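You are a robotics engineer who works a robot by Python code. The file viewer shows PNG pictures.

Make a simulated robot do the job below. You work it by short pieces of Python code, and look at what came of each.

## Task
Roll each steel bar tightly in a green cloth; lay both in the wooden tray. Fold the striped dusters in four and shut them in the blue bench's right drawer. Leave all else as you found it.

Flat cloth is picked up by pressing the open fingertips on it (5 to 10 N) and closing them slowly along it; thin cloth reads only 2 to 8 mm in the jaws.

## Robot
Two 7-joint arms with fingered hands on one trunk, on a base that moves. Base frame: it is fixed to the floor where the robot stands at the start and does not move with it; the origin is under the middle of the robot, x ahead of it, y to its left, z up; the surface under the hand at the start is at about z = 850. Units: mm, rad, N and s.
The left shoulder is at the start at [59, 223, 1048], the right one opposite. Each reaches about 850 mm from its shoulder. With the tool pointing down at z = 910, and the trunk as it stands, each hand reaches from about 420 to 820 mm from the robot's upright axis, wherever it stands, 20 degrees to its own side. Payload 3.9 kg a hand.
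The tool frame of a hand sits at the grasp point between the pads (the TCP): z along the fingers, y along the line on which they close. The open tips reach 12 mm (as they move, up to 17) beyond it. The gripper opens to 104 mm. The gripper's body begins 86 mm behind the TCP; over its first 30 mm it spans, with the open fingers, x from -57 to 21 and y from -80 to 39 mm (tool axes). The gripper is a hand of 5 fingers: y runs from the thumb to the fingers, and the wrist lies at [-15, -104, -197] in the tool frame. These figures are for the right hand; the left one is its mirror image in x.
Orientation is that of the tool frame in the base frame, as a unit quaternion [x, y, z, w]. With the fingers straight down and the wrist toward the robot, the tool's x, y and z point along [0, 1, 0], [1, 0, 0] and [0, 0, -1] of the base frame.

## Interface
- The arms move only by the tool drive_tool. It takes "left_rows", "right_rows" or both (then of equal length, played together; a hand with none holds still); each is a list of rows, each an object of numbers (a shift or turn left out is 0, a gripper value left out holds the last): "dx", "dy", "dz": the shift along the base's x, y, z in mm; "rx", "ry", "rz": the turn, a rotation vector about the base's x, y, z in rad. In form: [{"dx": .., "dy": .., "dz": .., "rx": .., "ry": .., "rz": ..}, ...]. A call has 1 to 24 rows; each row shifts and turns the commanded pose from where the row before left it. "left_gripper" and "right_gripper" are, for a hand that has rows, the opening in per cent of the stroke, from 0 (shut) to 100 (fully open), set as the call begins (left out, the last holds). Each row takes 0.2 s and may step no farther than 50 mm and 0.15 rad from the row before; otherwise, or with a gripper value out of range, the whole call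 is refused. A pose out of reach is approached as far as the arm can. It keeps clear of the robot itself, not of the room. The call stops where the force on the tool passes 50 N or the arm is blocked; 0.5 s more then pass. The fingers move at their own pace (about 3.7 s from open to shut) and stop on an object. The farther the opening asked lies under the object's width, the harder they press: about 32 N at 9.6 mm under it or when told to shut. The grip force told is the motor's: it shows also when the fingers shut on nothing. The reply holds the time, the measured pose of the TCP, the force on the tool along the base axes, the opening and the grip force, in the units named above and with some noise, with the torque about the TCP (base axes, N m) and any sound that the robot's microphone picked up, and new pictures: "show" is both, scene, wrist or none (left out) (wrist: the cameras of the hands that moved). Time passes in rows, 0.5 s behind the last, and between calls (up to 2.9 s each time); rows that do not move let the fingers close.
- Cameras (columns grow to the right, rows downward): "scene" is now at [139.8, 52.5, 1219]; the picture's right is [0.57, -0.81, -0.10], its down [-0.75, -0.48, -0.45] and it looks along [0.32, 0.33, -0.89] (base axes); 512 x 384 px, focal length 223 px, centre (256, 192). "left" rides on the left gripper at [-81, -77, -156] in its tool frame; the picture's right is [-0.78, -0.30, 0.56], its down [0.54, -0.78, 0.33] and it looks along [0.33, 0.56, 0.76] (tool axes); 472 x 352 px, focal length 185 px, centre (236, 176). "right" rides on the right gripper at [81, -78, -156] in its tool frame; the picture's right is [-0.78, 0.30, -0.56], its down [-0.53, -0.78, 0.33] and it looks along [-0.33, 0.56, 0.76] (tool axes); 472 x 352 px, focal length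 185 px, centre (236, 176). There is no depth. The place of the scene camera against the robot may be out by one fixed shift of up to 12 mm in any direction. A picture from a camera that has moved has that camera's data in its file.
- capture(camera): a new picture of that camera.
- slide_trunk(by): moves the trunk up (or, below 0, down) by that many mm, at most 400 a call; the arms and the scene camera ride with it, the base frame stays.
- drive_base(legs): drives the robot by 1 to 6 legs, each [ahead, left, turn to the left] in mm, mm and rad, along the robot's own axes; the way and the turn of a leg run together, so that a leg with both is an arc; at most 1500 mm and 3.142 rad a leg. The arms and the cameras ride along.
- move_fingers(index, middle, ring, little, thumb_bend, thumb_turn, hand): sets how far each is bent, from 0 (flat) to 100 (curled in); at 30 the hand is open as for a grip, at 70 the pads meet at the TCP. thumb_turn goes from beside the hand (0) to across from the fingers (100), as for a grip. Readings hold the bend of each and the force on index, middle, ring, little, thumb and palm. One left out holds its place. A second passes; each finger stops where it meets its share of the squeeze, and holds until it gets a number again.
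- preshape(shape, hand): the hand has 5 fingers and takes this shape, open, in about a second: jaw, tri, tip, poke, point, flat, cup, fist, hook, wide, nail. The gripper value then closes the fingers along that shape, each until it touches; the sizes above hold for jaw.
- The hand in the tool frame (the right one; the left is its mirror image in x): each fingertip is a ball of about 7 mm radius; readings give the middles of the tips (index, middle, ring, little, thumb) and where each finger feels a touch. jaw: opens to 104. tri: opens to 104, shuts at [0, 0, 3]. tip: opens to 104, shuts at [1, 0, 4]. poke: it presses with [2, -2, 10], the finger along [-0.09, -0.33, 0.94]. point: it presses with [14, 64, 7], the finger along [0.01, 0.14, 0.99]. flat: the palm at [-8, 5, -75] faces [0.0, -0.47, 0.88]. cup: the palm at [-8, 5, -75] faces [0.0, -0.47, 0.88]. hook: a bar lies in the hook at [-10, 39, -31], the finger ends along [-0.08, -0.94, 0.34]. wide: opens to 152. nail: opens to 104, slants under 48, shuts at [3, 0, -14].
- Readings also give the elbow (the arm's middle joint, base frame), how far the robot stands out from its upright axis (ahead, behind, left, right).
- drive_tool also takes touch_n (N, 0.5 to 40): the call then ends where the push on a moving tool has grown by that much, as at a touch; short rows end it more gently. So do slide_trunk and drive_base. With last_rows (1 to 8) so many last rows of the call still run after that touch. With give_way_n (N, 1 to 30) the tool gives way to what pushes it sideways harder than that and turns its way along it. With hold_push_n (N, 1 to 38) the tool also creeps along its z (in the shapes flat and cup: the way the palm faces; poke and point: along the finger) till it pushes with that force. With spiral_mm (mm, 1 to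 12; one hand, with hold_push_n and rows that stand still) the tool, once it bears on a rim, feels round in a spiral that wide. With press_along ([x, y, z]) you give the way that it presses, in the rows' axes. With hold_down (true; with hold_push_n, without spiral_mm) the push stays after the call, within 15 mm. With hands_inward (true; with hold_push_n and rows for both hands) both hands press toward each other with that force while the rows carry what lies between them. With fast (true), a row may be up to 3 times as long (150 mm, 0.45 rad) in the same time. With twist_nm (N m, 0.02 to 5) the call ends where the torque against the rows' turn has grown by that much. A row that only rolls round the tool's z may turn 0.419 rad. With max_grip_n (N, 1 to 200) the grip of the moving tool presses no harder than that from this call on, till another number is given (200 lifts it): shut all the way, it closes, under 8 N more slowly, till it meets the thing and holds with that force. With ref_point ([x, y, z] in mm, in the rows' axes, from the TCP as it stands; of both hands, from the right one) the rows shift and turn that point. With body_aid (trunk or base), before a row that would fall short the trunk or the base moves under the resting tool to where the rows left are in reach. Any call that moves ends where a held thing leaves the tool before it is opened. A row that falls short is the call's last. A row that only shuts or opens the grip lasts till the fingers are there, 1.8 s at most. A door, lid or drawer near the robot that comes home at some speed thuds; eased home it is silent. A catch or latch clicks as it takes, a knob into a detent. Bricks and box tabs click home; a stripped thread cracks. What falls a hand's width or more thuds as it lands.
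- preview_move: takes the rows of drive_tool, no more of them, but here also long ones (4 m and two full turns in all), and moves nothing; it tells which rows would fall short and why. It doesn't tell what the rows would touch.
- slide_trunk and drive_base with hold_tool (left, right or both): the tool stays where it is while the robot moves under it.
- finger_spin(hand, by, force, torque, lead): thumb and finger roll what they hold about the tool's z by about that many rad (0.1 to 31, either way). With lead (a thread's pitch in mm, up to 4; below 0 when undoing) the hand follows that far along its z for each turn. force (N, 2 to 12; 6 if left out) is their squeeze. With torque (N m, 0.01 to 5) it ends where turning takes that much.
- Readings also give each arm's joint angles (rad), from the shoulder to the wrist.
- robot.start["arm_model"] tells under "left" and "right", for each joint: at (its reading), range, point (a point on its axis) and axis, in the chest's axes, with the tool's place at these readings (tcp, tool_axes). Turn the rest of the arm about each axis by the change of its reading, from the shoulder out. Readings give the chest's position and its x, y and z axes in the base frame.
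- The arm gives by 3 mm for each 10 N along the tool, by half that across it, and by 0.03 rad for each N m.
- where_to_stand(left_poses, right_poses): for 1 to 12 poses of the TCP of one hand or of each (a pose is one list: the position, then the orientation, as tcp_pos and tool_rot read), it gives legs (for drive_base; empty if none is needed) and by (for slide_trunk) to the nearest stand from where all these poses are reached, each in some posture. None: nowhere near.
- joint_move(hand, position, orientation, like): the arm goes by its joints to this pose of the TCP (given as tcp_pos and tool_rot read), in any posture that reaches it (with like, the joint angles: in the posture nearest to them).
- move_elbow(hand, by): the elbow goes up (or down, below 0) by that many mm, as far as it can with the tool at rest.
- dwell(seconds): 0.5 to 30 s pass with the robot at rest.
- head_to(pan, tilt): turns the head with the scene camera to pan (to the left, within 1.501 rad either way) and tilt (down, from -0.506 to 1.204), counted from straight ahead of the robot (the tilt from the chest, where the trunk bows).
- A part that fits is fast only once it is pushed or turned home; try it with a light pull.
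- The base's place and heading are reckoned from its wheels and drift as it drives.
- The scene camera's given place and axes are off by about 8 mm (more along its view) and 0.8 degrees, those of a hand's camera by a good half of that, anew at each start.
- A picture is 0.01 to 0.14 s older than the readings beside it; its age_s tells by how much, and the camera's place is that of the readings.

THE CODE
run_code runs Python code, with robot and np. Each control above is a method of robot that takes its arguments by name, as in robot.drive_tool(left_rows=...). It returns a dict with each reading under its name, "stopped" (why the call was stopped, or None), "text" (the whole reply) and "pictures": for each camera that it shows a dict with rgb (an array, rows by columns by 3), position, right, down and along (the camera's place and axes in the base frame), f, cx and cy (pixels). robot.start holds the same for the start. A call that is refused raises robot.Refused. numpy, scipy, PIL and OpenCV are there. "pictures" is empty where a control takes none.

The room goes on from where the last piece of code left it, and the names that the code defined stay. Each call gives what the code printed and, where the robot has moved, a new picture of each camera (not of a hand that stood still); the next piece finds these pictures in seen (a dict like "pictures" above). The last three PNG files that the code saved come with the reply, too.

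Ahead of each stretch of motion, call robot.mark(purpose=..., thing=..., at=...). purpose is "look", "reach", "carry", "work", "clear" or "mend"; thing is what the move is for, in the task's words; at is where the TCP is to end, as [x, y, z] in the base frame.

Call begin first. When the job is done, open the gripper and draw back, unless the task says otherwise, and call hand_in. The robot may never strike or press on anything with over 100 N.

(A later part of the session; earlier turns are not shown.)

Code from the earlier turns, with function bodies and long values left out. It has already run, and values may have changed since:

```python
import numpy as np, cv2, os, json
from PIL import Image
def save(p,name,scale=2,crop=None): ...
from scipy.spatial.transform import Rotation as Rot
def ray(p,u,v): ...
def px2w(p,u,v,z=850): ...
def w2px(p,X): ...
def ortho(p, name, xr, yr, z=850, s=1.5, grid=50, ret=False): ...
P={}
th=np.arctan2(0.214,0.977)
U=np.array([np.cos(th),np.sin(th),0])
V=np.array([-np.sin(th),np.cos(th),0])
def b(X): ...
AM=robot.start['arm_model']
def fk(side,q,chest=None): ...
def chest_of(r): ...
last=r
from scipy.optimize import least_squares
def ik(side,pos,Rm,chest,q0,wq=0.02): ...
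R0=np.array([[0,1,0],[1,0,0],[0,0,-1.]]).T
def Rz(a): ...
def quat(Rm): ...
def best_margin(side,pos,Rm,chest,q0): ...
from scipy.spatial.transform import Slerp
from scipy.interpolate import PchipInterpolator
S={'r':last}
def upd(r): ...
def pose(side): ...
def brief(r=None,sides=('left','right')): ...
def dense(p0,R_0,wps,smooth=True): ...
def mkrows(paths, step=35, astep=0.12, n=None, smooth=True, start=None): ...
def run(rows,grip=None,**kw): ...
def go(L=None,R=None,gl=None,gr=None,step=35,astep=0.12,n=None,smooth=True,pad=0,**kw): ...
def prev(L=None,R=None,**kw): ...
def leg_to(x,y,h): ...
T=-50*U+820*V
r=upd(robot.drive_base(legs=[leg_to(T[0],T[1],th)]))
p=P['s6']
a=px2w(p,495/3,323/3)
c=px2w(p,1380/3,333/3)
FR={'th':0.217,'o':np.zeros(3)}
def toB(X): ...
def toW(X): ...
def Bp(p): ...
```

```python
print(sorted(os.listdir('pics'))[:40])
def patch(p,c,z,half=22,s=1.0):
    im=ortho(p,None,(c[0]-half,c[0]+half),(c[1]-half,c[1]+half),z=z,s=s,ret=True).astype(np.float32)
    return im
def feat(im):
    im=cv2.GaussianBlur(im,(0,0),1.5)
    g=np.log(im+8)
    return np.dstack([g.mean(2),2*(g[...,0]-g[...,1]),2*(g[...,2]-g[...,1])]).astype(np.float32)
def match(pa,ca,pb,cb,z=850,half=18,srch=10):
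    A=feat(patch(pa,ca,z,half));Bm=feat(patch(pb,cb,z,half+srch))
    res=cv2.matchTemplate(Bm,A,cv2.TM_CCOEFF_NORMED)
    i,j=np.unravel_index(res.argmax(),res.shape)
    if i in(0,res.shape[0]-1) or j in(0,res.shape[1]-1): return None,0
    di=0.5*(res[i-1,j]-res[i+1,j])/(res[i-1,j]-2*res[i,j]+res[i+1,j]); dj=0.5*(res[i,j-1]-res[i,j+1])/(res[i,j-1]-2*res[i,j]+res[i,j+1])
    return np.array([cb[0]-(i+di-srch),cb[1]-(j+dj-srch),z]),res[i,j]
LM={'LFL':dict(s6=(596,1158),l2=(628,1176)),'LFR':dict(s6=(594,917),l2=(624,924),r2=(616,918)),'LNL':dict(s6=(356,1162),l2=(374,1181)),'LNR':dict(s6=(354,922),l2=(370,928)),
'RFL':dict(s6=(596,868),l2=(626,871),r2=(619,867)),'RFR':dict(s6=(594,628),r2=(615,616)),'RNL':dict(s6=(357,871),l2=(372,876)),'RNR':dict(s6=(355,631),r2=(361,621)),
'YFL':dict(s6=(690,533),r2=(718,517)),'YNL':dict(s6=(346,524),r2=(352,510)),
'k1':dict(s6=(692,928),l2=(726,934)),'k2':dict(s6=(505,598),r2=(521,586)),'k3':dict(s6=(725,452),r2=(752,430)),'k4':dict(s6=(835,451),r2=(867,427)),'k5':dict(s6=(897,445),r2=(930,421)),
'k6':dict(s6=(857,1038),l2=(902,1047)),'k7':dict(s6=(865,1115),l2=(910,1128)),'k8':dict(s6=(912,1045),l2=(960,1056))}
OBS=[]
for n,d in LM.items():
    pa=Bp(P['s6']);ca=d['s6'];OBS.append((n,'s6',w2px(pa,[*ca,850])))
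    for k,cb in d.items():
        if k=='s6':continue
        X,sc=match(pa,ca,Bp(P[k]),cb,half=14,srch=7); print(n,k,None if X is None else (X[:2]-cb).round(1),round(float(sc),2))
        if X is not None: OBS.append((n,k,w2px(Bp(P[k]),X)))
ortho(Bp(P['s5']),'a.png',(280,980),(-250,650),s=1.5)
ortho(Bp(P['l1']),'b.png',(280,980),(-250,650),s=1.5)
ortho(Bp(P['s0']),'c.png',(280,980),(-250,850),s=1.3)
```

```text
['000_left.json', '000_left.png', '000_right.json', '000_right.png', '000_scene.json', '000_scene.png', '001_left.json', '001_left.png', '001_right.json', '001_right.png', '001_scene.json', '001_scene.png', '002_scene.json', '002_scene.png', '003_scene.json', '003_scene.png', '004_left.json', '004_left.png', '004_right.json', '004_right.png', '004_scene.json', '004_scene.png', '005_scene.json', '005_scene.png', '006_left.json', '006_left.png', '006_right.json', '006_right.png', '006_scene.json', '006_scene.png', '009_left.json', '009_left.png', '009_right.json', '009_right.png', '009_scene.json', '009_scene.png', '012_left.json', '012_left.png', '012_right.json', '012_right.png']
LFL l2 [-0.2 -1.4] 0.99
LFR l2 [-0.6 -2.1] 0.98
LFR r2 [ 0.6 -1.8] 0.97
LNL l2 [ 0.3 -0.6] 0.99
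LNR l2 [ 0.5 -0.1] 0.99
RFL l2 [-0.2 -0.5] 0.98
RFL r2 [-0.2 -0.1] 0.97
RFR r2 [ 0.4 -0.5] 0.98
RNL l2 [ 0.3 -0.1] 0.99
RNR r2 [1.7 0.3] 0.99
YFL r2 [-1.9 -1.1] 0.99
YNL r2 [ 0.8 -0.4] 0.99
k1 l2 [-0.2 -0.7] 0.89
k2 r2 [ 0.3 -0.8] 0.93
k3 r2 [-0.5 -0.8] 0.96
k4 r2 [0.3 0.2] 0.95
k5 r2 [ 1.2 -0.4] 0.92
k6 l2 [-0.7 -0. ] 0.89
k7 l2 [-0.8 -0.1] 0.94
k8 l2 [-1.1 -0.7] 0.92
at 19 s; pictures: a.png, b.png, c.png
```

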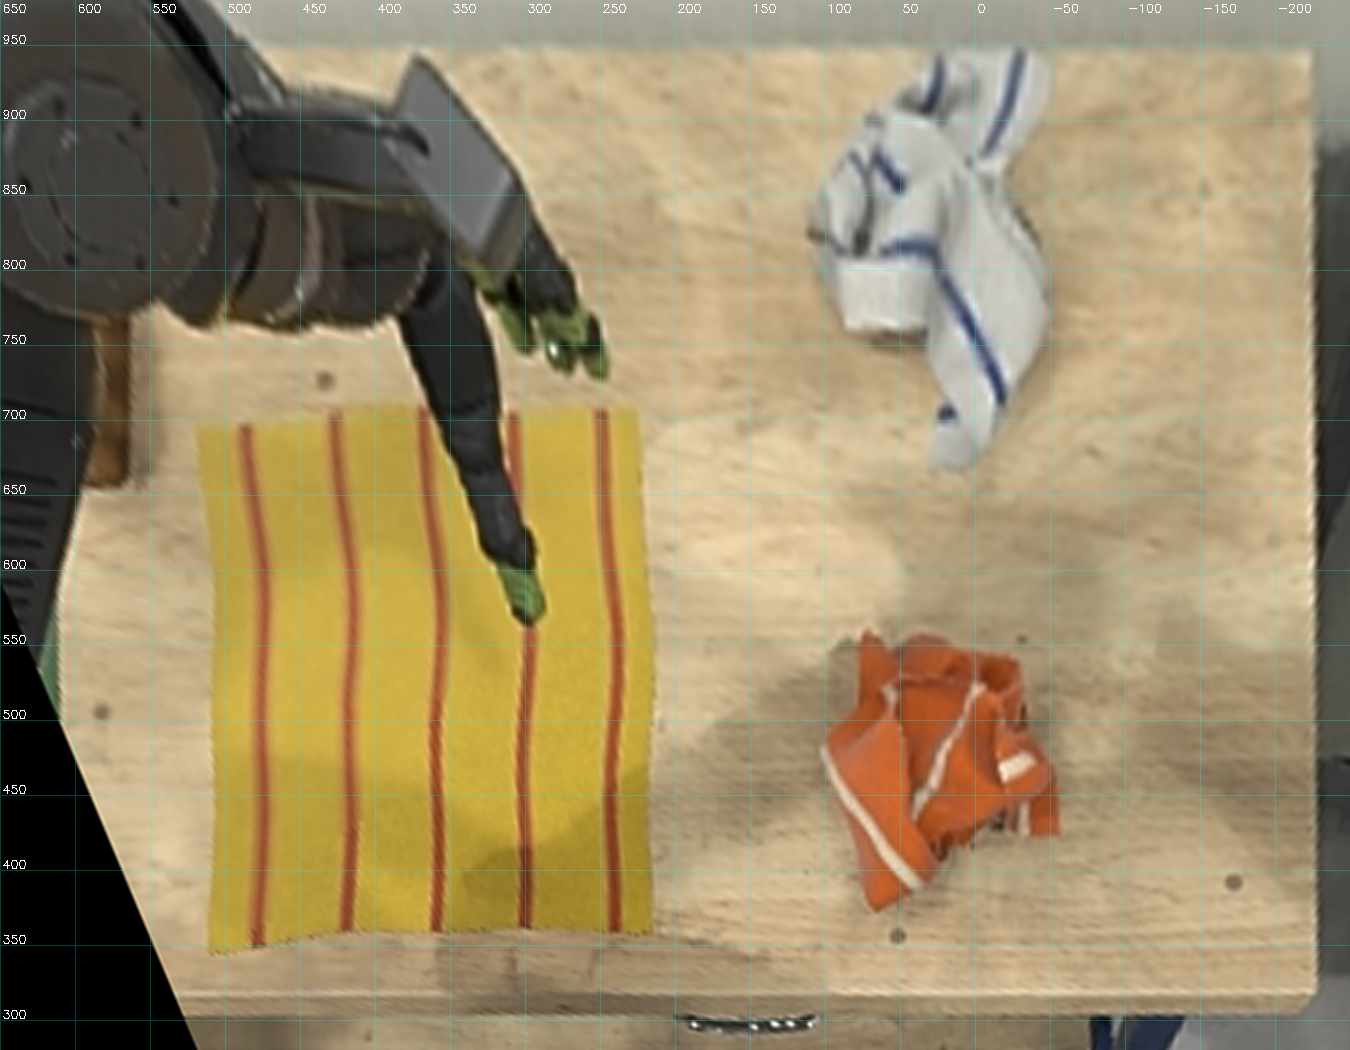

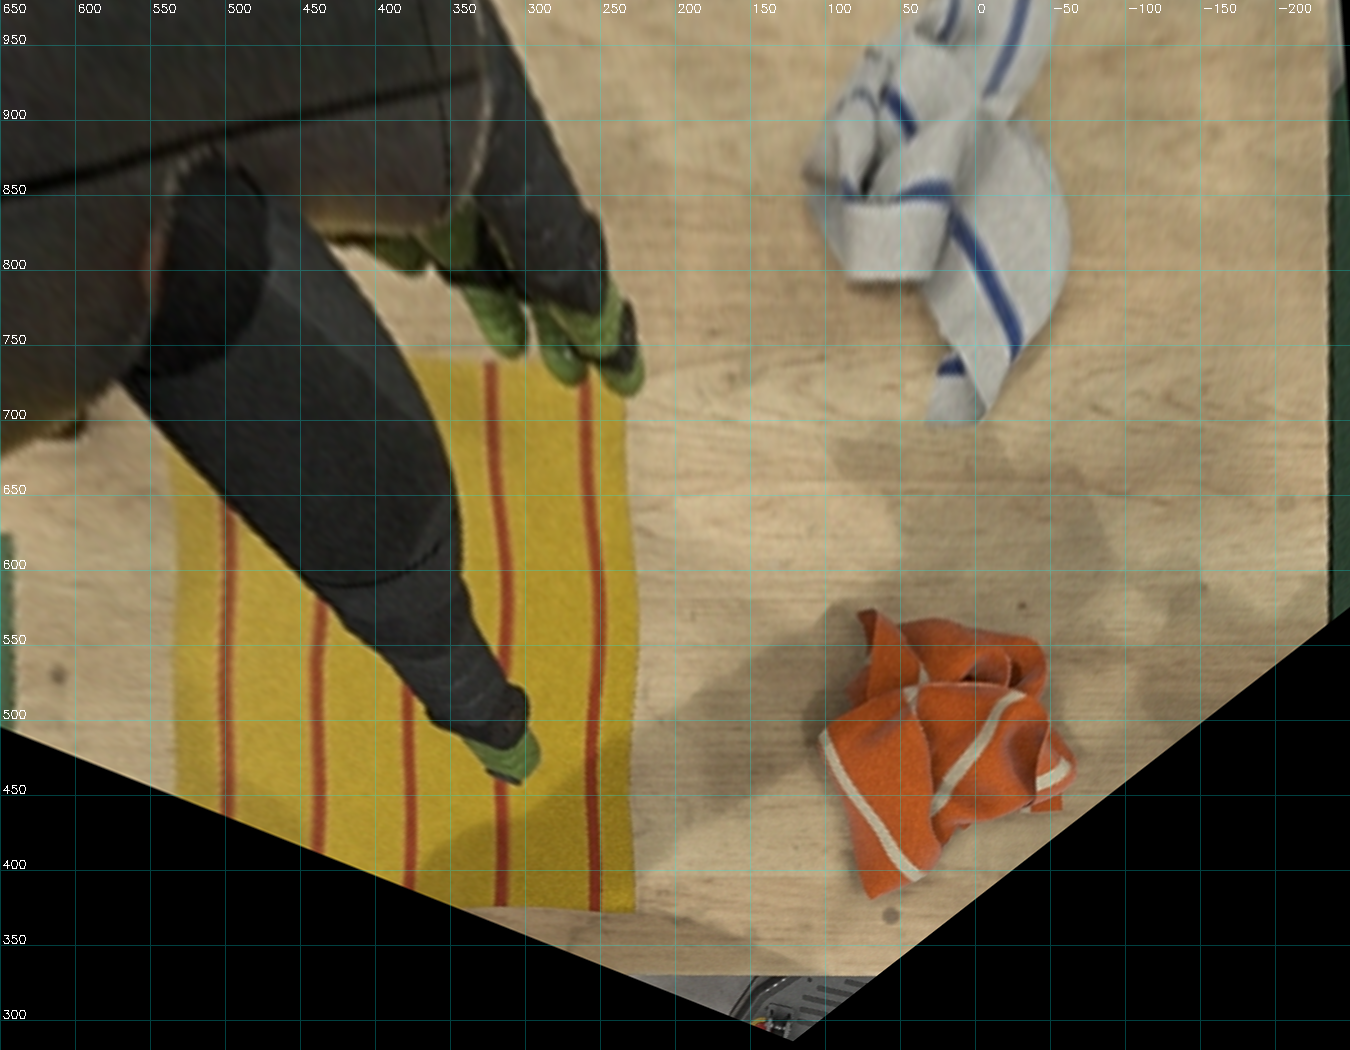

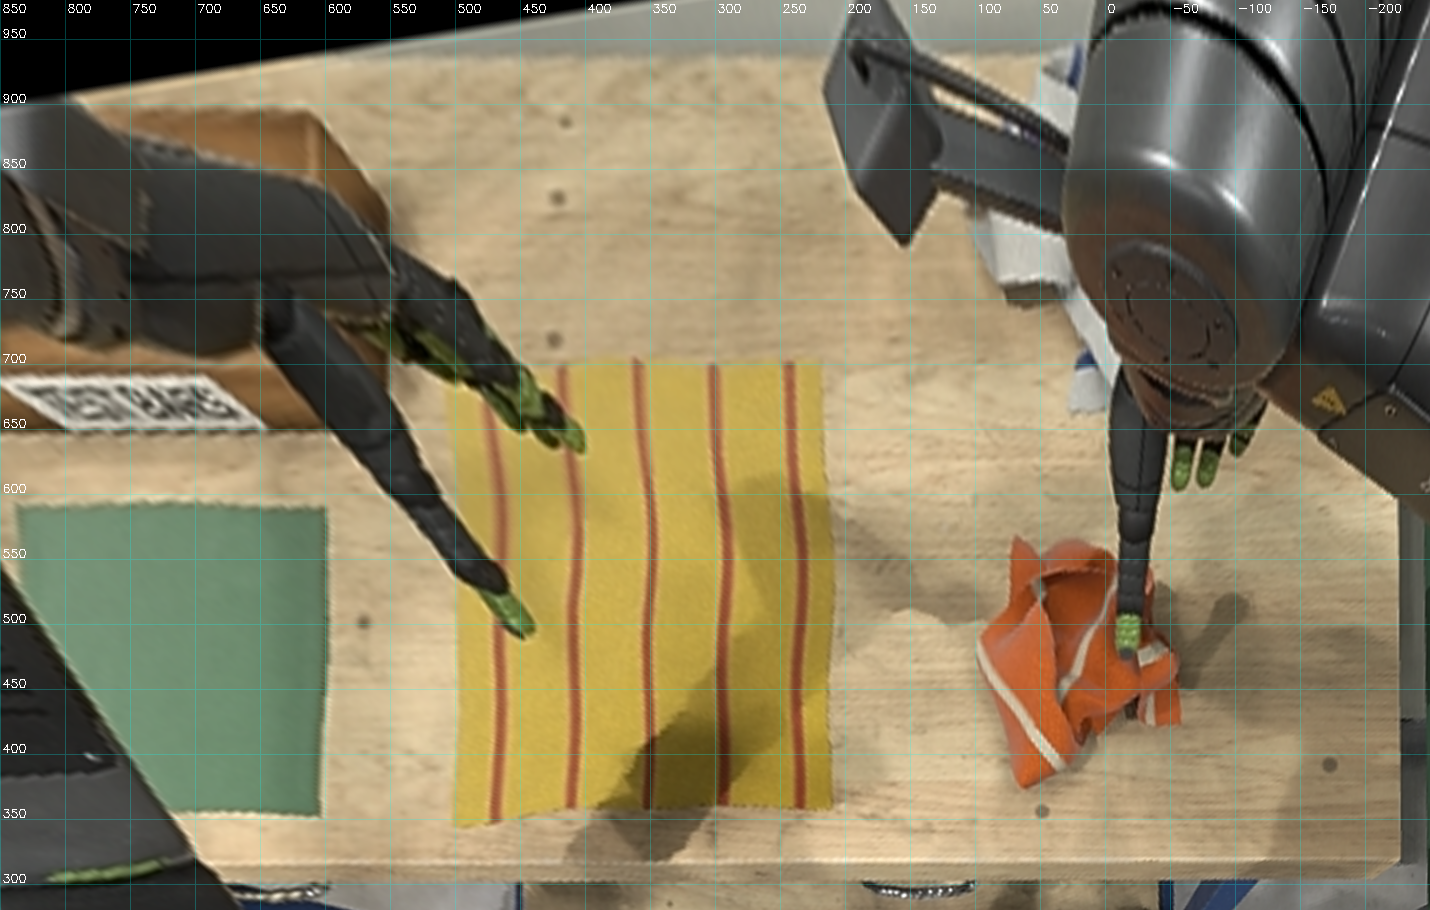

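```python
def loadpic(tag):
    d=json.load(open(f'pics/{tag}.json')); d={k:(np.array(v) if isinstance(v,list) else v) for k,v in d.items()}
    d['rgb']=np.array(Image.open(f'pics/{tag}.png').convert('RGB')); return d
print(sorted(os.listdir('pics'))[40:]); print(open('pics/012_right.json').read())
P['r1']=loadpic('012_right')
CAL={'s':np.zeros(9),'l':np.zeros(6),'r':np.zeros(6)}
HEAD={k:0.0 for k in P}; HEAD['s6']=0.232
GRP={k:0 for k in P}; GRP.update(s6=1,l2=1,r2=1)
def corr(p,kind,cal=None,hd=0.0):
    c=(cal or CAL)[kind]; q=dict(p)
    M=np.stack([p['right'],p['down'],p['along']],1)
    u_,_,vt=np.linalg.svd(M); M=u_@vt
    q['position']=np.array(p['position'])+M@c[:3]
    if kind=='s': q['position']=q['position']+Rz(hd)@c[6:9]
    M=M@Rot.from_rotvec(c[3:6]).as_matrix()
    q['right'],q['down'],q['along']=M.T
    return q
ZT=850.
def fit(OBS,TIPS=[],zprior=(850,4)):
    names=sorted({o[0] for o in OBS}); X0={}
    for n,k,uv in OBS:
        if n not in X0: X0[n]=px2w(Bp(P[k]),*uv)[:2]
    ng=max(GRP.values())
    def unpack(x):
        cal={'s':x[:9],'l':x[9:15],'r':x[15:21]}; z=x[21]; g=x[22:22+3*ng].reshape(-1,3); L=dict(zip(names,x[22+3*ng:].reshape(-1,2))); return cal,z,g,L
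    def f(x):
        cal,z,g,L=unpack(x); C={k:Bp(corr(P[k],k[0],cal,HEAD.get(k,0))) for k in {o[1] for o in OBS}|{t[0] for t in TIPS}}
        res=[]
        for n,k,uv in OBS:
            X=np.array([*L[n],z+(0.0 if n[0]=='k' else 1.5)])
            if GRP[k]>0:
                gg=g[GRP[k]-1]; X=Rz(gg[2])@(X-[500,500,0])+[500+gg[0],500+gg[1],0]
            res+=list((w2px(C[k],X)-uv)/0.4)
        for k,X,uv,sg in TIPS: res+=list((w2px(C[k],X)-uv)/sg)
        res+=list(cal['s']/[4,4,7,.008,.008,.008,5,5,5])+list(cal['l']/[2.5,2.5,4,.005,.005,.005])+list(cal['r']/[2.5,2.5,4,.005,.005,.005])+[(z-zprior[0])/zprior[1]]+list((g/[20,20,.03]).ravel())
        return np.array(res)
    x0=np.r_[np.zeros(21),850,np.zeros(3*ng),np.array([X0[n] for n in names]).ravel()]
    s=least_squares(f,x0,loss='soft_l1',f_scale=2,x_scale='jac'); cal,z,g,L=unpack(s.x)
    e=f(s.x)[:2*len(OBS)].reshape(-1,2)*0.4
    print('rms px',np.sqrt((e**2).mean()),'z',z,'g',g); 
    for k in cal: print(k,cal[k][:3].round(1),np.degrees(cal[k][3:6]).round(2),cal[k][6:].round(1))
    print('worst',[(OBS[i][0],OBS[i][1],e[i].round(1)) for i in np.argsort(-np.linalg.norm(e,axis=1))[:4]])
    return cal,z,g,L
cal,z,g,L=fit(OBS); CAL.update(cal); ZT=z
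def C(k): return Bp(corr(P[k],k[0],None,HEAD.get(k,0)))
LM2={'YFL':(696,518),'YNL':(345,511),'YFR':(707,226),'YNR':(358,216),'k2':(505,582),'k3':(726,433),'k9':(357,52),'k10':(392,-172),'k11':(554,-31),'YS1':(360,301),'YS2':(361,241),'YS3':(706,250),'YS4':(704,308),'YS5':(360,359)}
ref=C('s5')
for n,c in LM2.items():
    uv=w2px(Bp(P['s5']),[*c,850]); OBS.append((n,'s5',uv)); X=px2w(ref,*uv,z=ZT)
    for k in ['s0','s1','s2','l0','l1','r0','r1','s6','r2']:
        if any(o[0]==n and o[1]==k for o in OBS): continue
        pc=C(k); X2=X+([0,14,0] if GRP[k] else 0); uv2=w2px(pc,X2)
        if (X2-pc['position'])@pc['along']<0 or not(8<uv2[0]<2*pc['cx']-8 and 8<uv2[1]<2*pc['cy']-8): continue
        Y,sc=match(ref,X,pc,X2,z=ZT,half=14,srch=12)
        if Y is not None and sc>0.88: OBS.append((n,k,w2px(pc,Y))); print(n,k,(Y-X2).round(1)[:2],round(float(sc),2),end='; ')
print()
cal,z,g,L=fit(OBS); CAL.update(cal); ZT=z
```

```text
['012_scene.json', '012_scene.png', '013_scene.json', '013_scene.png', '014_scene.json', '014_scene.png', '015_left.json', '015_left.png', '015_right.json', '015_right.png', '015_scene.json', '015_scene.png']
{"position": [360.8, -210.4, 1198.3], "right": [0.2989, -0.7781, 0.5525], "down": [-0.778, -0.5339, -0.3312], "along": [0.5527, -0.3308, -0.7649], "f": 185.3, "cx": 236.0, "cy": 176.0, "age_s": 0.02}
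rms px 0.1042062425467869 z 849.0132777755385 g [[ 1.78000834e-03 -1.41853080e-03  3.93287362e-07]]
s [ -0.7  -3.3 -13.3] [0.35 0.21 0.38] [0.8 1.1 9.4]
l [ 2.4  1.  -1.3] [ 0.    0.04 -0.01] []
r [-0.5 -1.8  1.5] [ 0.17 -0.15  0.15] []
worst [('RFL', 'l2', array([-0. ,  0.3])), ('LFR', 'l2', array([ 0.2, -0.2])), ('LFR', 'r2', array([-0.1, -0.2])), ('RFL', 'r2', array([0.1, 0.2]))]
YNL s0 [ 2.4 -1.3] 1.0; YFR s0 [ 6.1 -6. ] 1.0; YFR l0 [ 1.4 -3.7] 0.99; YNR s0 [ 3.3 -5.5] 0.97; YNR l1 [-2.1 -0.2] 0.98; k2 s0 [ 3.6 -2. ] 0.99; k2 l0 [-0.4 -0.4] 0.96; k2 l1 [-1.4  1. ] 0.97; k3 s0 [ 5.1 -3.7] 0.98; k9 s0 [ 2.5 -6.7] 0.96; k10 s0 [ 3.  -8.9] 0.92; k10 s2 [2.7 6. ] 0.92; k10 r0 [-3.5 -9. ] 0.88; k10 r1 [-0.8  1. ] 0.93; YS1 s0 [ 2.5 -3.7] 0.95; YS1 l0 [-2.7 -3.1] 0.93; YS2 s0 [ 2.5 -4.6] 0.99; YS2 s1 [ -1.1 -11.4] 0.98; YS2 l0 [-2.4 -3.9] 0.94; YS2 l1 [-2.2  0.2] 0.97; YS3 s0 [ 7.2 -5. ] 0.98; YS3 s1 [ -2.  -11.4] 0.98; YS3 l0 [ 2.  -3.2] 0.94; YS5 s0 [ 2.2 -3.1] 0.99; YS5 l0 [-2.7 -2.1] 0.95; 
rms px 0.11429411014399207 z 853.5727108984189 g [[-2.05787006e+00 -6.83804196e+00 -2.47985586e-03]]
s [-0.8 -7.6 -5.2] [0.49 0.26 0.24] [-3.8  1.6  8.9]
l [ 4.9 -0.7 -0.8] [ 0.1  -0.01 -0.16] []
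r [-2.9 -2.5  2.9] [ 0.51 -0.06  0.23] []
worst [('YFL', 's5', array([0. , 0.6])), ('YFL', 's6', array([-0.2, -0.3])), ('LNR', 's6', array([ 0.2, -0.3])), ('LFR', 's6', array([ 0.2, -0.3]))]
at 19 s; pictures: none, as the robot has not moved
```

```python
def poseB(side,r=None):
    r=r or S['r']; return toB(r[side+'_tcp_pos']),Rz(-FR['th'])@Rot.from_quat(r[side+'_tool_rot']).as_matrix()
def tipsB(side,r=None):
    r=r or S['r']; p,Rm=poseB(side,r); return np.array(r[side+'_fingertips'])@Rm.T+p
def view(p,name,scale=3,crop=None,pts=None,rad=None,lines=None,ret=False):
    im=p['rgb']; x0=y0=0
    if crop is not None:
        x0,y0,x1,y1=[int(c) for c in crop]; x0=max(0,x0);y0=max(0,y0); im=im[y0:y1,x0:x1]
    im=cv2.resize(im,None,fx=scale,fy=scale,interpolation=cv2.INTER_CUBIC).copy()
    if pts is not None:
        for X in pts:
            uv=(w2px(p,X)-[x0,y0])*scale; d=(np.array(X)-p['position'])@p['along']
            if d>0: cv2.circle(im,(int(uv[0]),int(uv[1])),int(rad*p['f']/d*scale) if rad else 3,(255,0,255),1)
    for ln in (lines or []):
        uv=((w2px(p,np.array(ln))-[x0,y0])*scale).astype(np.int32); cv2.polylines(im,[uv],False,(255,0,255),1)
    if ret: return im
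    Image.fromarray(im).save(name)
def tile(ims,name,cols=None):
    cols=cols or len(ims); H=max(i.shape[0] for i in ims);W=max(i.shape[1] for i in ims); rows=int(np.ceil(len(ims)/cols))
    out=np.zeros((rows*H,cols*W,3),np.uint8)
    for n,i in enumerate(ims): out[(n//cols)*H:(n//cols)*H+i.shape[0],(n%cols)*W:(n%cols)*W+i.shape[1]]=i
    Image.fromarray(out).save(name)
tp=np.r_[tipsB('left'),tipsB('right')]
tile([view(C('l2'),None,5,(170,140,290,300),tp[:5],7,ret=True),view(C('r2'),None,5,(182,140,302,300),tp[5:],7,ret=True),view(C('s6'),None,10,(100,135,160,215),tp[:5],7,ret=True)],'a.png')
tile([view(C('l2'),None,10,(205,60,290,145),ret=True),view(C('s6'),None,14,(160,115,225,170),ret=True)],'b.png')
ortho(C('s6'),'c.png',(280,980),(200,1250),z=ZT,s=1.4)
```

```text
at 19 s; pictures: a.png, b.png, c.png
```

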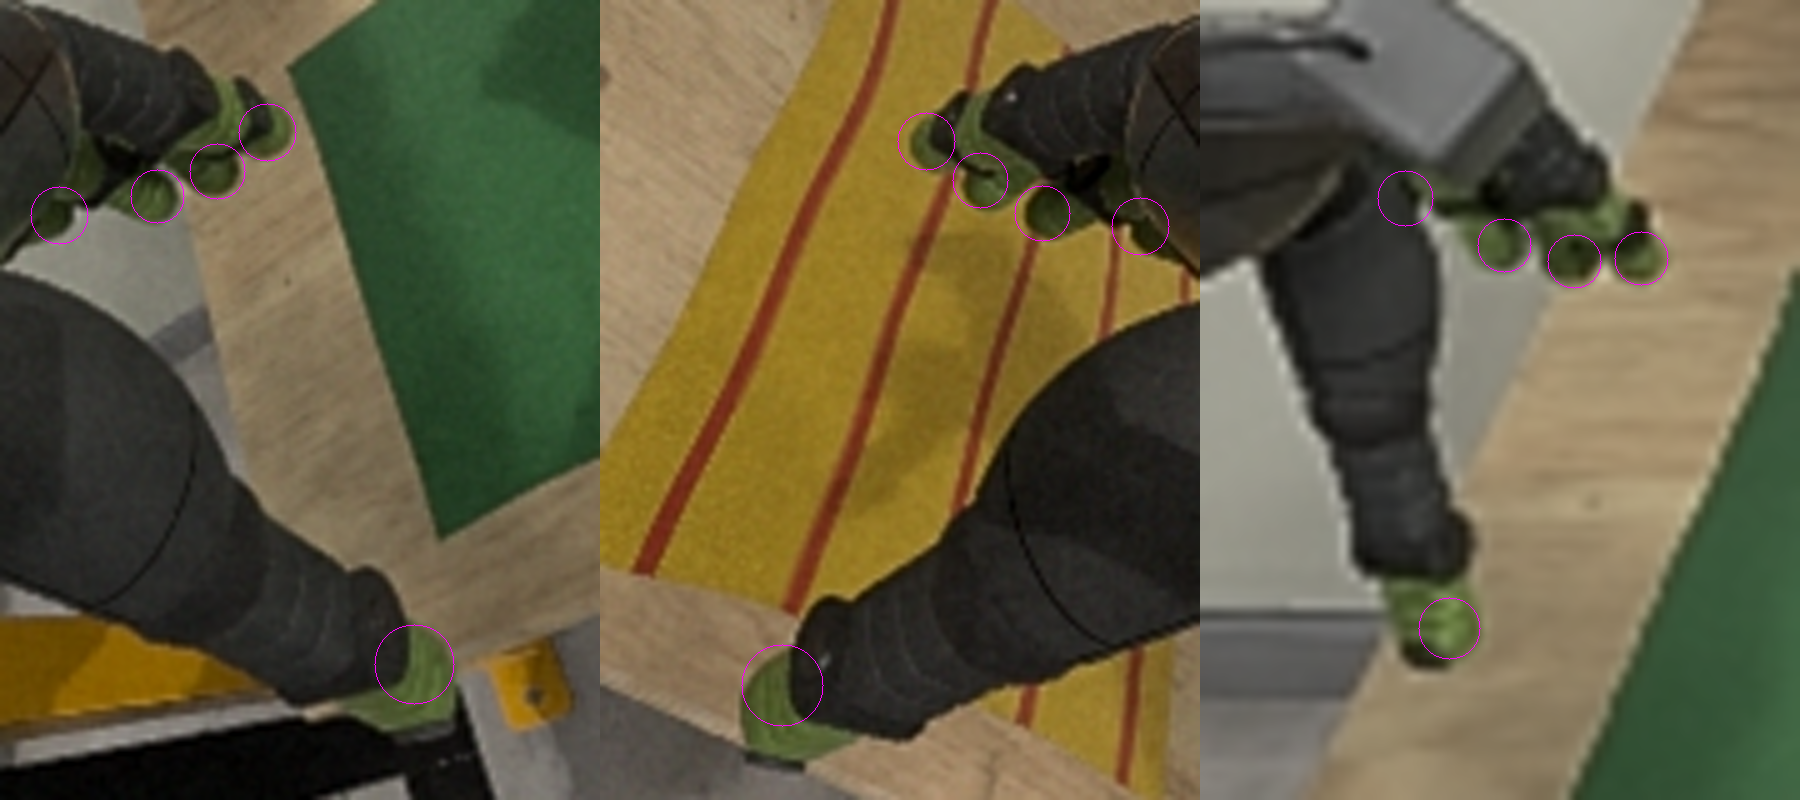

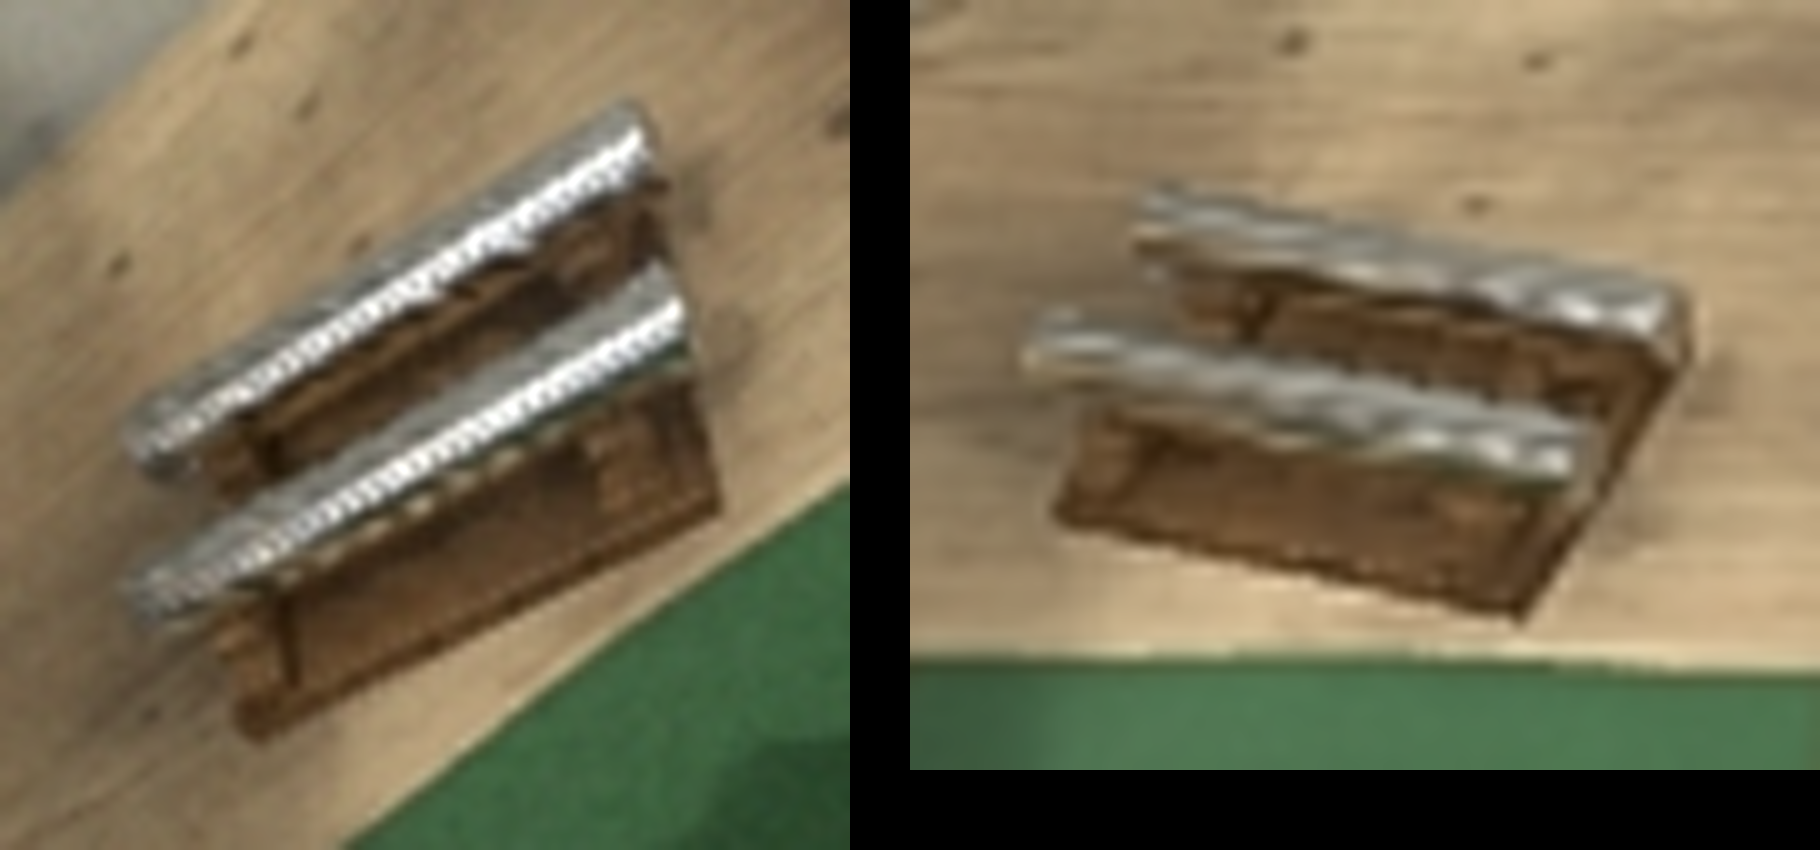

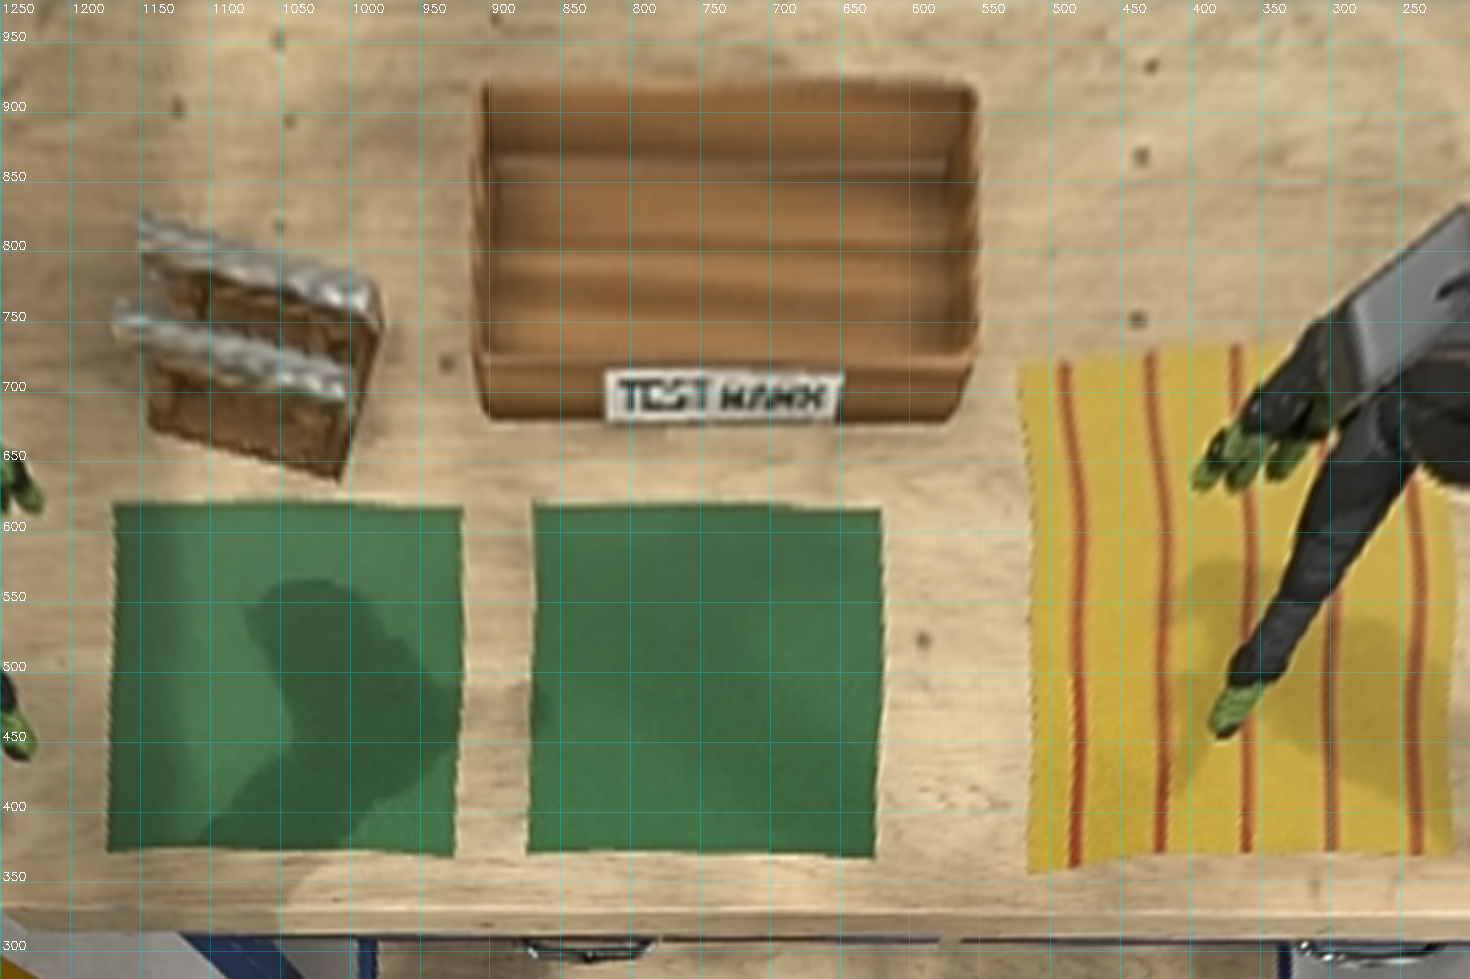

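```python
def tri(obs):
    A=np.zeros((3,3));bb=np.zeros(3)
    for p,uv in obs:
        d=ray(p,*uv);M=np.eye(3)-np.outer(d,d);A+=M;bb+=M@p['position']
    X=np.linalg.solve(A,bb); return X,[np.round(w2px(p,X)-uv,1) for p,uv in obs]
l=lambda x,y:(C('l2'),np.array([205+x/10,60+y/10])); s_=lambda x,y:(C('s6'),np.array([160+(x-910)/14,115+y/14]))
BARS={}
for n,o in dict(nL=[l(135,608),s_(1035,345)],nR=[l(678,315),s_(1592,458)],fL=[l(138,452),s_(1145,215)],fR=[l(645,140),s_(1675,322)]).items():
    X,e=tri(o);BARS[n]=X;print(n,X.round(1),e)
print(np.linalg.norm(BARS['nL']-BARS['nR']),np.linalg.norm(BARS['fL']-BARS['fR']))
print('cam',C('s6')['position'],C('l2')['position'],C('r2')['position'])
print(poseB('left'),poseB('right'),toB([-229.5,768.7,0]))
# tray: front wall foot u=680; rim seen at u=726 in the z=ZT top view
cp=C('s6')['position']; print('rim h',(cp[2]-ZT)*(726-682)/(726-cp[0]))
h=31; k=(cp[2]-ZT-h)/(cp[2]-ZT); print('far rim u',cp[0]+(922-cp[0])*k,'v',cp[1]+(912-cp[1])*k,cp[1]+(553-cp[1])*k)
for row in [(400,100,10),(400,250,10)]: pass
print('bar dia px->mm',8.0*np.linalg.norm(BARS['nR']-C('l2')['position'])/185)
```

```text
nL [ 700.2 1142.6  893.1] [array([-0., -0.]), array([0., 0.])]
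nR [673.9 990.3 877.8] [array([-0., -0.]), array([0., 0.])]
fL [ 762.1 1127.9  888.6] [array([-0.4, -0.3]), array([0.1, 0.3])]
fR [724.1 973.5 884.4] [array([0.1, 0.1]), array([-0. , -0.1])]
155.27943343067633 159.06712312539074
cam [  23.50644867  805.02794723 1432.9106869 ] [ 297.19621096 1009.31503861 1195.89291896] [ 306.783319    600.10591673 1196.20170924]
(array([ 373.78451751, 1097.15458549, 1042.2       ]), array([[-0.01836677,  0.99982878, -0.00225429],
       [ 0.9998136 ,  0.01837982,  0.00591117],
       [ 0.00595159, -0.0021453 , -0.99997999]])) (array([ 383.76504205,  517.71664306, 1042.5       ]), array([[-0.01679976,  0.99985567, -0.00253082],
       [ 0.99985395,  0.01680757,  0.00309594],
       [ 0.00313803, -0.00247844, -0.99999201]])) [-58.61586499 800.08382084   0.        ]
rim h 36.28627038011864
far rim u 873.9221918029943 v 906.2759947159464 566.4858522793334
bar dia px->mm 21.335778272771737
at 19 s; pictures: none, as the robot has not moved
```

```python
pose=poseB
_mk=mkrows
def rowsW(rows):
    M=Rz(FR['th']); out=[]
    for r in rows:
        d=M@[r.get('dx',0),r.get('dy',0),r.get('dz',0)]; w=M@[r.get('rx',0),r.get('ry',0),r.get('rz',0)]
        out.append(dict(dx=float(d[0]),dy=float(d[1]),dz=float(d[2]),rx=float(w[0]),ry=float(w[1]),rz=float(w[2])))
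    return out
def run(rows,grip=None,**kw):
    N=len(next(iter(rows.values()))); nch=int(np.ceil(N/24)); idx=np.linspace(0,N,nch+1).round().astype(int)
    for c in range(nch):
        a={s+'_rows':rowsW(v[idx[c]:idx[c+1]]) for s,v in rows.items()}
        if grip and c==0:
            for s,g in grip.items(): a[s+'_gripper']=g
        k=dict(kw)
        if c<nch-1: k.pop('show',None)
        r=upd(robot.drive_tool(**a,**k))
        if r['stopped']: break
    return r
def prev(L=None,R=None,full=False):
    paths={}
    if L is not None: paths['left']=L
    if R is not None: paths['right']=R
    rows={}
    for s,w in paths.items():
        ps,Rs=dense(*pose(s),w); rows[s]=[]
        for i in range(len(ps)-1):
            d=ps[i+1]-ps[i]; o=Rot.from_matrix(Rs[i+1]@Rs[i].T).as_rotvec()
            rows[s].append(dict(dx=d[0],dy=d[1],dz=d[2],rx=o[0],ry=o[1],rz=o[2]))
    t=robot.preview_move(**{s+'_rows':rowsW(v) for s,v in rows.items()})['text']
    print('PREV:',' | '.join(l for l in t.split('\n') if full or 'fingertips at' not in l))
def Ry(a): return Rot.from_rotvec([0,a,0]).as_matrix()
def Rx(a): return Rot.from_rotvec([a,0,0]).as_matrix()
def O(yaw=0,pitch=0,roll=0):
    # degrees; pitch>0: fingers point ahead (up from straight down)
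    return Rz(np.radians(yaw))@Ry(-np.radians(pitch))@Rx(np.radians(roll))@R0
def ypr(Rm):
    e=Rot.from_matrix(Rm@R0.T).as_euler('ZYX',degrees=True); return np.array([e[0],-e[1],e[2]]).round(1)
def mark(purpose,thing,at): robot.mark(purpose=purpose,thing=thing,at=[float(x) for x in toW(at)])
def brief(r=None,sides=('left','right')):
    r=r or S['r']
    print('t',r['t'],'stopped:',r['stopped'])
    for s in sides:
        q=np.array(r[s+'_joint angles']);lo,hi=np.array(AM[s]['range']).T;m=np.minimum(q-lo,hi-q);p,Rm=poseB(s,r)
        print(' ',s,p.round(1),ypr(Rm),'F',(np.array(r[s+'_wrist_force'])@Rz(FR['th'])).round(1),'gap',r[s+'_finger_gap'],'grip',r[s+'_grip_force'],'ff',r[s+'_finger forces'],'elb',toB(r[s+'_elbow']).round(),'m %.2f j%d'%(m.min(),m.argmin()+1))
    known=('left_','right_','t:','trunk travel','robot x','stands out','chest ','head pan','left joints','right joints')
    for l in r['text'].split('\n'):
        if not l.startswith(known): print('  >>',l)
def cap(cam):
    p=robot.capture(camera=cam)['pictures'][cam]
    return Bp(corr(p,cam[0],None,S['r']['robot x, y, heading'][2]))
def chestB():
    cp,cR=chest_of(S['r']); return toB(cp),Rz(-FR['th'])@cR
print(S['r']['left_joint angles'],S['r']['right_joint angles'])
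prev(L=[([670,1066,965],O(-13)),([690,1066,889],O(-13)),([690,1066,950],O(-13)),([455,747,900],O(0)),([455,747,868],O(0))])
mark('reach','the near steel bar',[680,1064,960])
go(L=[([560,1075,1010],O(-8)),([680,1064,960],O(-13))],gl=48,step=38); brief()
c1=cap('left'); view(c1,'a.png',3,pts=list(BARS.values()),rad=10.5)
```

```text
[0.695, 0.974, -0.426, 2.166, 0.874, -1.637, 0.714] [1.677, 1.265, -1.641, 2.159, -2.058, 1.185, -2.143]
PREV: left hand would fall short: row 2, 3 (row 2: the arm is stretched; short by 76.0 mm and 0.0 rad; another posture of the arm reaches the last pose; with body_aid the robot looks for a place from which the rows are in reach)
t 21.3 stopped: None
  left [ 671.8 1063.6  964.3] [-12.6  -0.2  -0. ] F [-0.1 -0.3  0. ] gap 49.0 grip 0.1 ff [0.0, 0.0, 0.1, 0.0, 0.0, 0.0] elb [ 271. 1069. 1189.] m 0.14 j4
  right [ 384.5  516.6 1042. ] [ 1.  -0.3  0.4] F [-0.  -0.1  0.1] gap 103.7 grip 0.0 ff [0.0, 0.0, 0.1, 0.0, 0.0, 0.1] elb [  78.  274. 1239.] m 0.35 j4
  >> left hand out of reach, approached as far as the arm can: row 9 (row 9: the arm is stretched; short by 11.0 mm and 0.0 rad)
at 21 s; pictures: scene, left, a.png
```

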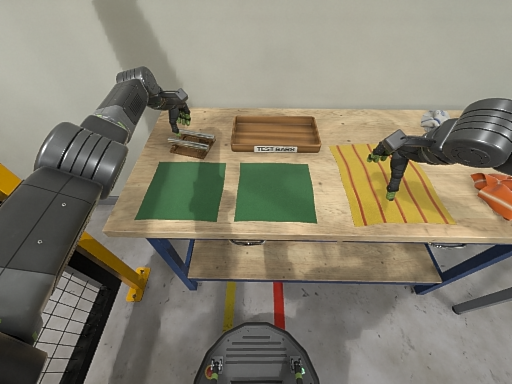

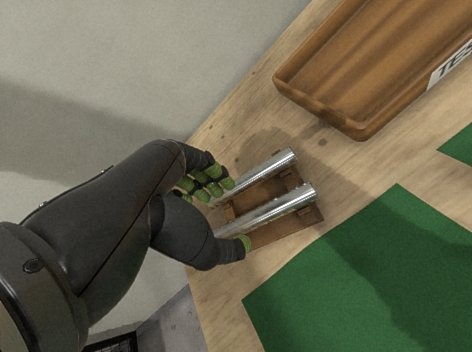

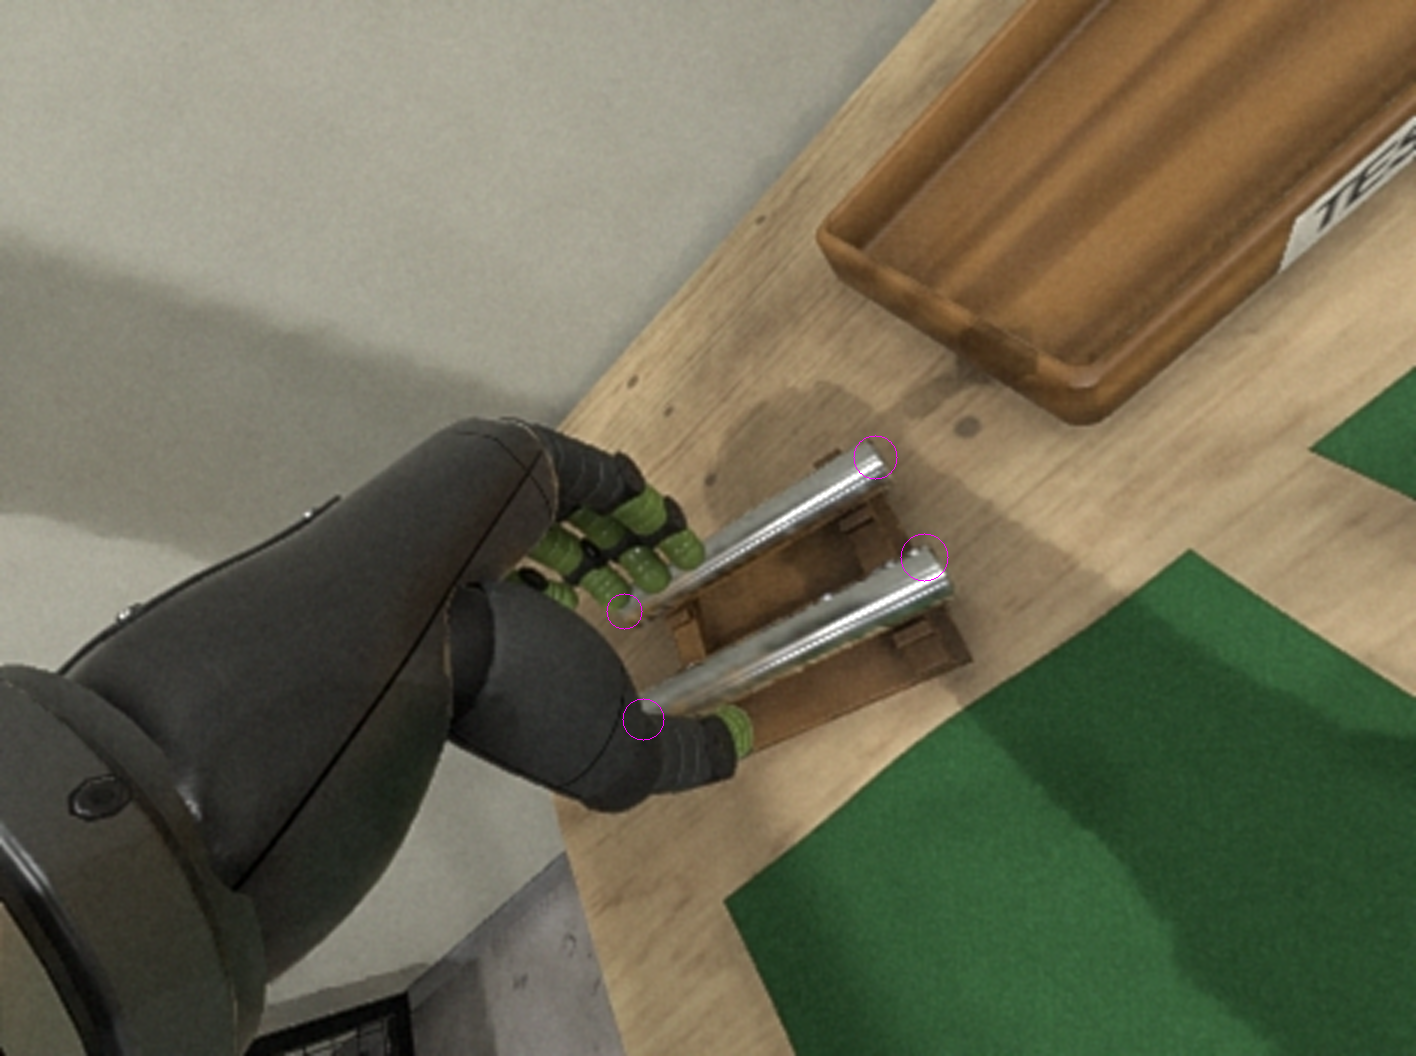

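```python
# bar axis from silhouettes in two views: right end + a point along it
Xn,e=tri([(c1,np.array([936,574])/3),(C('l2'),np.array([205+678/10,60+315/10])),s_(1592,458)]);print(Xn,e)
Xf,e=tri([(c1,np.array([878,462])/3),(C('l2'),np.array([205+645/10,60+140/10])),s_(1675,322)]);print(Xf,e)
for z in [882,886,890]:
    print(z,px2w(c1,936/3,574/3,z).round(1),px2w(c1,690/3,688/3,z).round(1),'|',px2w(*[C('l2')],205+67.8,60+31.5,z).round(1),px2w(C('l2'),205+13.5,60+60.8,z).round(1),'|',px2w(C('s6'),*s_(1592,458)[1],z).round(1),px2w(C('s6'),*s_(1035,345)[1],z).round(1))
view(c1,'a.png',8,crop=(195,135,335,260))
mark('reach','the near steel bar',[690,1066,890])
upd(robot.slide_trunk(by=-115,hold_tool='both')); brief(); print(chestB(),S['r']['trunk travel left (down, up)'])
prev(L=[([690,1066,940],O(-13)),([690,1066,889],O(-13)),([690,1066,950],O(-13)),([455,747,900],O(0)),([455,747,868],O(0))])
```

```text
[663.63441244 990.17701587 885.73585804] [array([ 0.5, -1.8]), array([ 0.3, -0. ]), array([-0.7,  0.2])]
[720.68930367 973.5511283  886.59118991] [array([ 0. , -0.6]), array([0.2, 0.1]), array([-0.2,  0. ])]
882 [663.7 992.  882. ] [ 701.6 1117.3  882. ] | [668.6 990.6 882. ] [ 714.8 1147.4  882. ] | [669.1 988.9 882. ] [ 714.2 1149.6  882. ]
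886 [662.2 992.1 886. ] [ 699.5 1115.3  886. ] | [663.9 990.8 886. ] [ 709.5 1145.6  886. ] | [664.4 987.6 886. ] [ 709.2 1147.1  886. ]
890 [660.8 992.2 890. ] [ 697.4 1113.2  890. ] | [659.2 991.  890. ] [ 704.1 1143.9  890. ] | [659.7 986.3 890. ] [ 704.2 1144.6  890. ]
t 23.6 stopped: None
  left [ 671.4 1063.9  965.6] [-12.4  -0.2   0.1] F [ 0.1 -0.2  0.1] gap 49.0 grip 0.0 ff [0.1, 0.1, 0.1, 0.1, 0.1, 0.0] elb [ 283. 1123. 1070.] m 0.68 j4
  right [ 385.  517. 1043.] [ 1.  -0.2  0.3] F [-0.  -0.2  0.2] gap 103.7 grip 0.1 ff [0.0, 0.1, 0.0, 0.0, 0.1, 0.0] elb [ 100.  275. 1148.] m 0.36 j4
(array([ -59.99302754,  799.87543821, 1113.1       ]), array([[ 9.95032738e-01, -1.72334947e-02,  9.78992759e-02],
       [ 1.71712067e-02,  9.99859343e-01,  9.44339480e-04],
       [-9.79000000e-02,  8.00000000e-04,  9.95200000e-01]])) [-228.0, 163.0]
PREV: every row is in reach
at 24 s; pictures: scene, a.png
```

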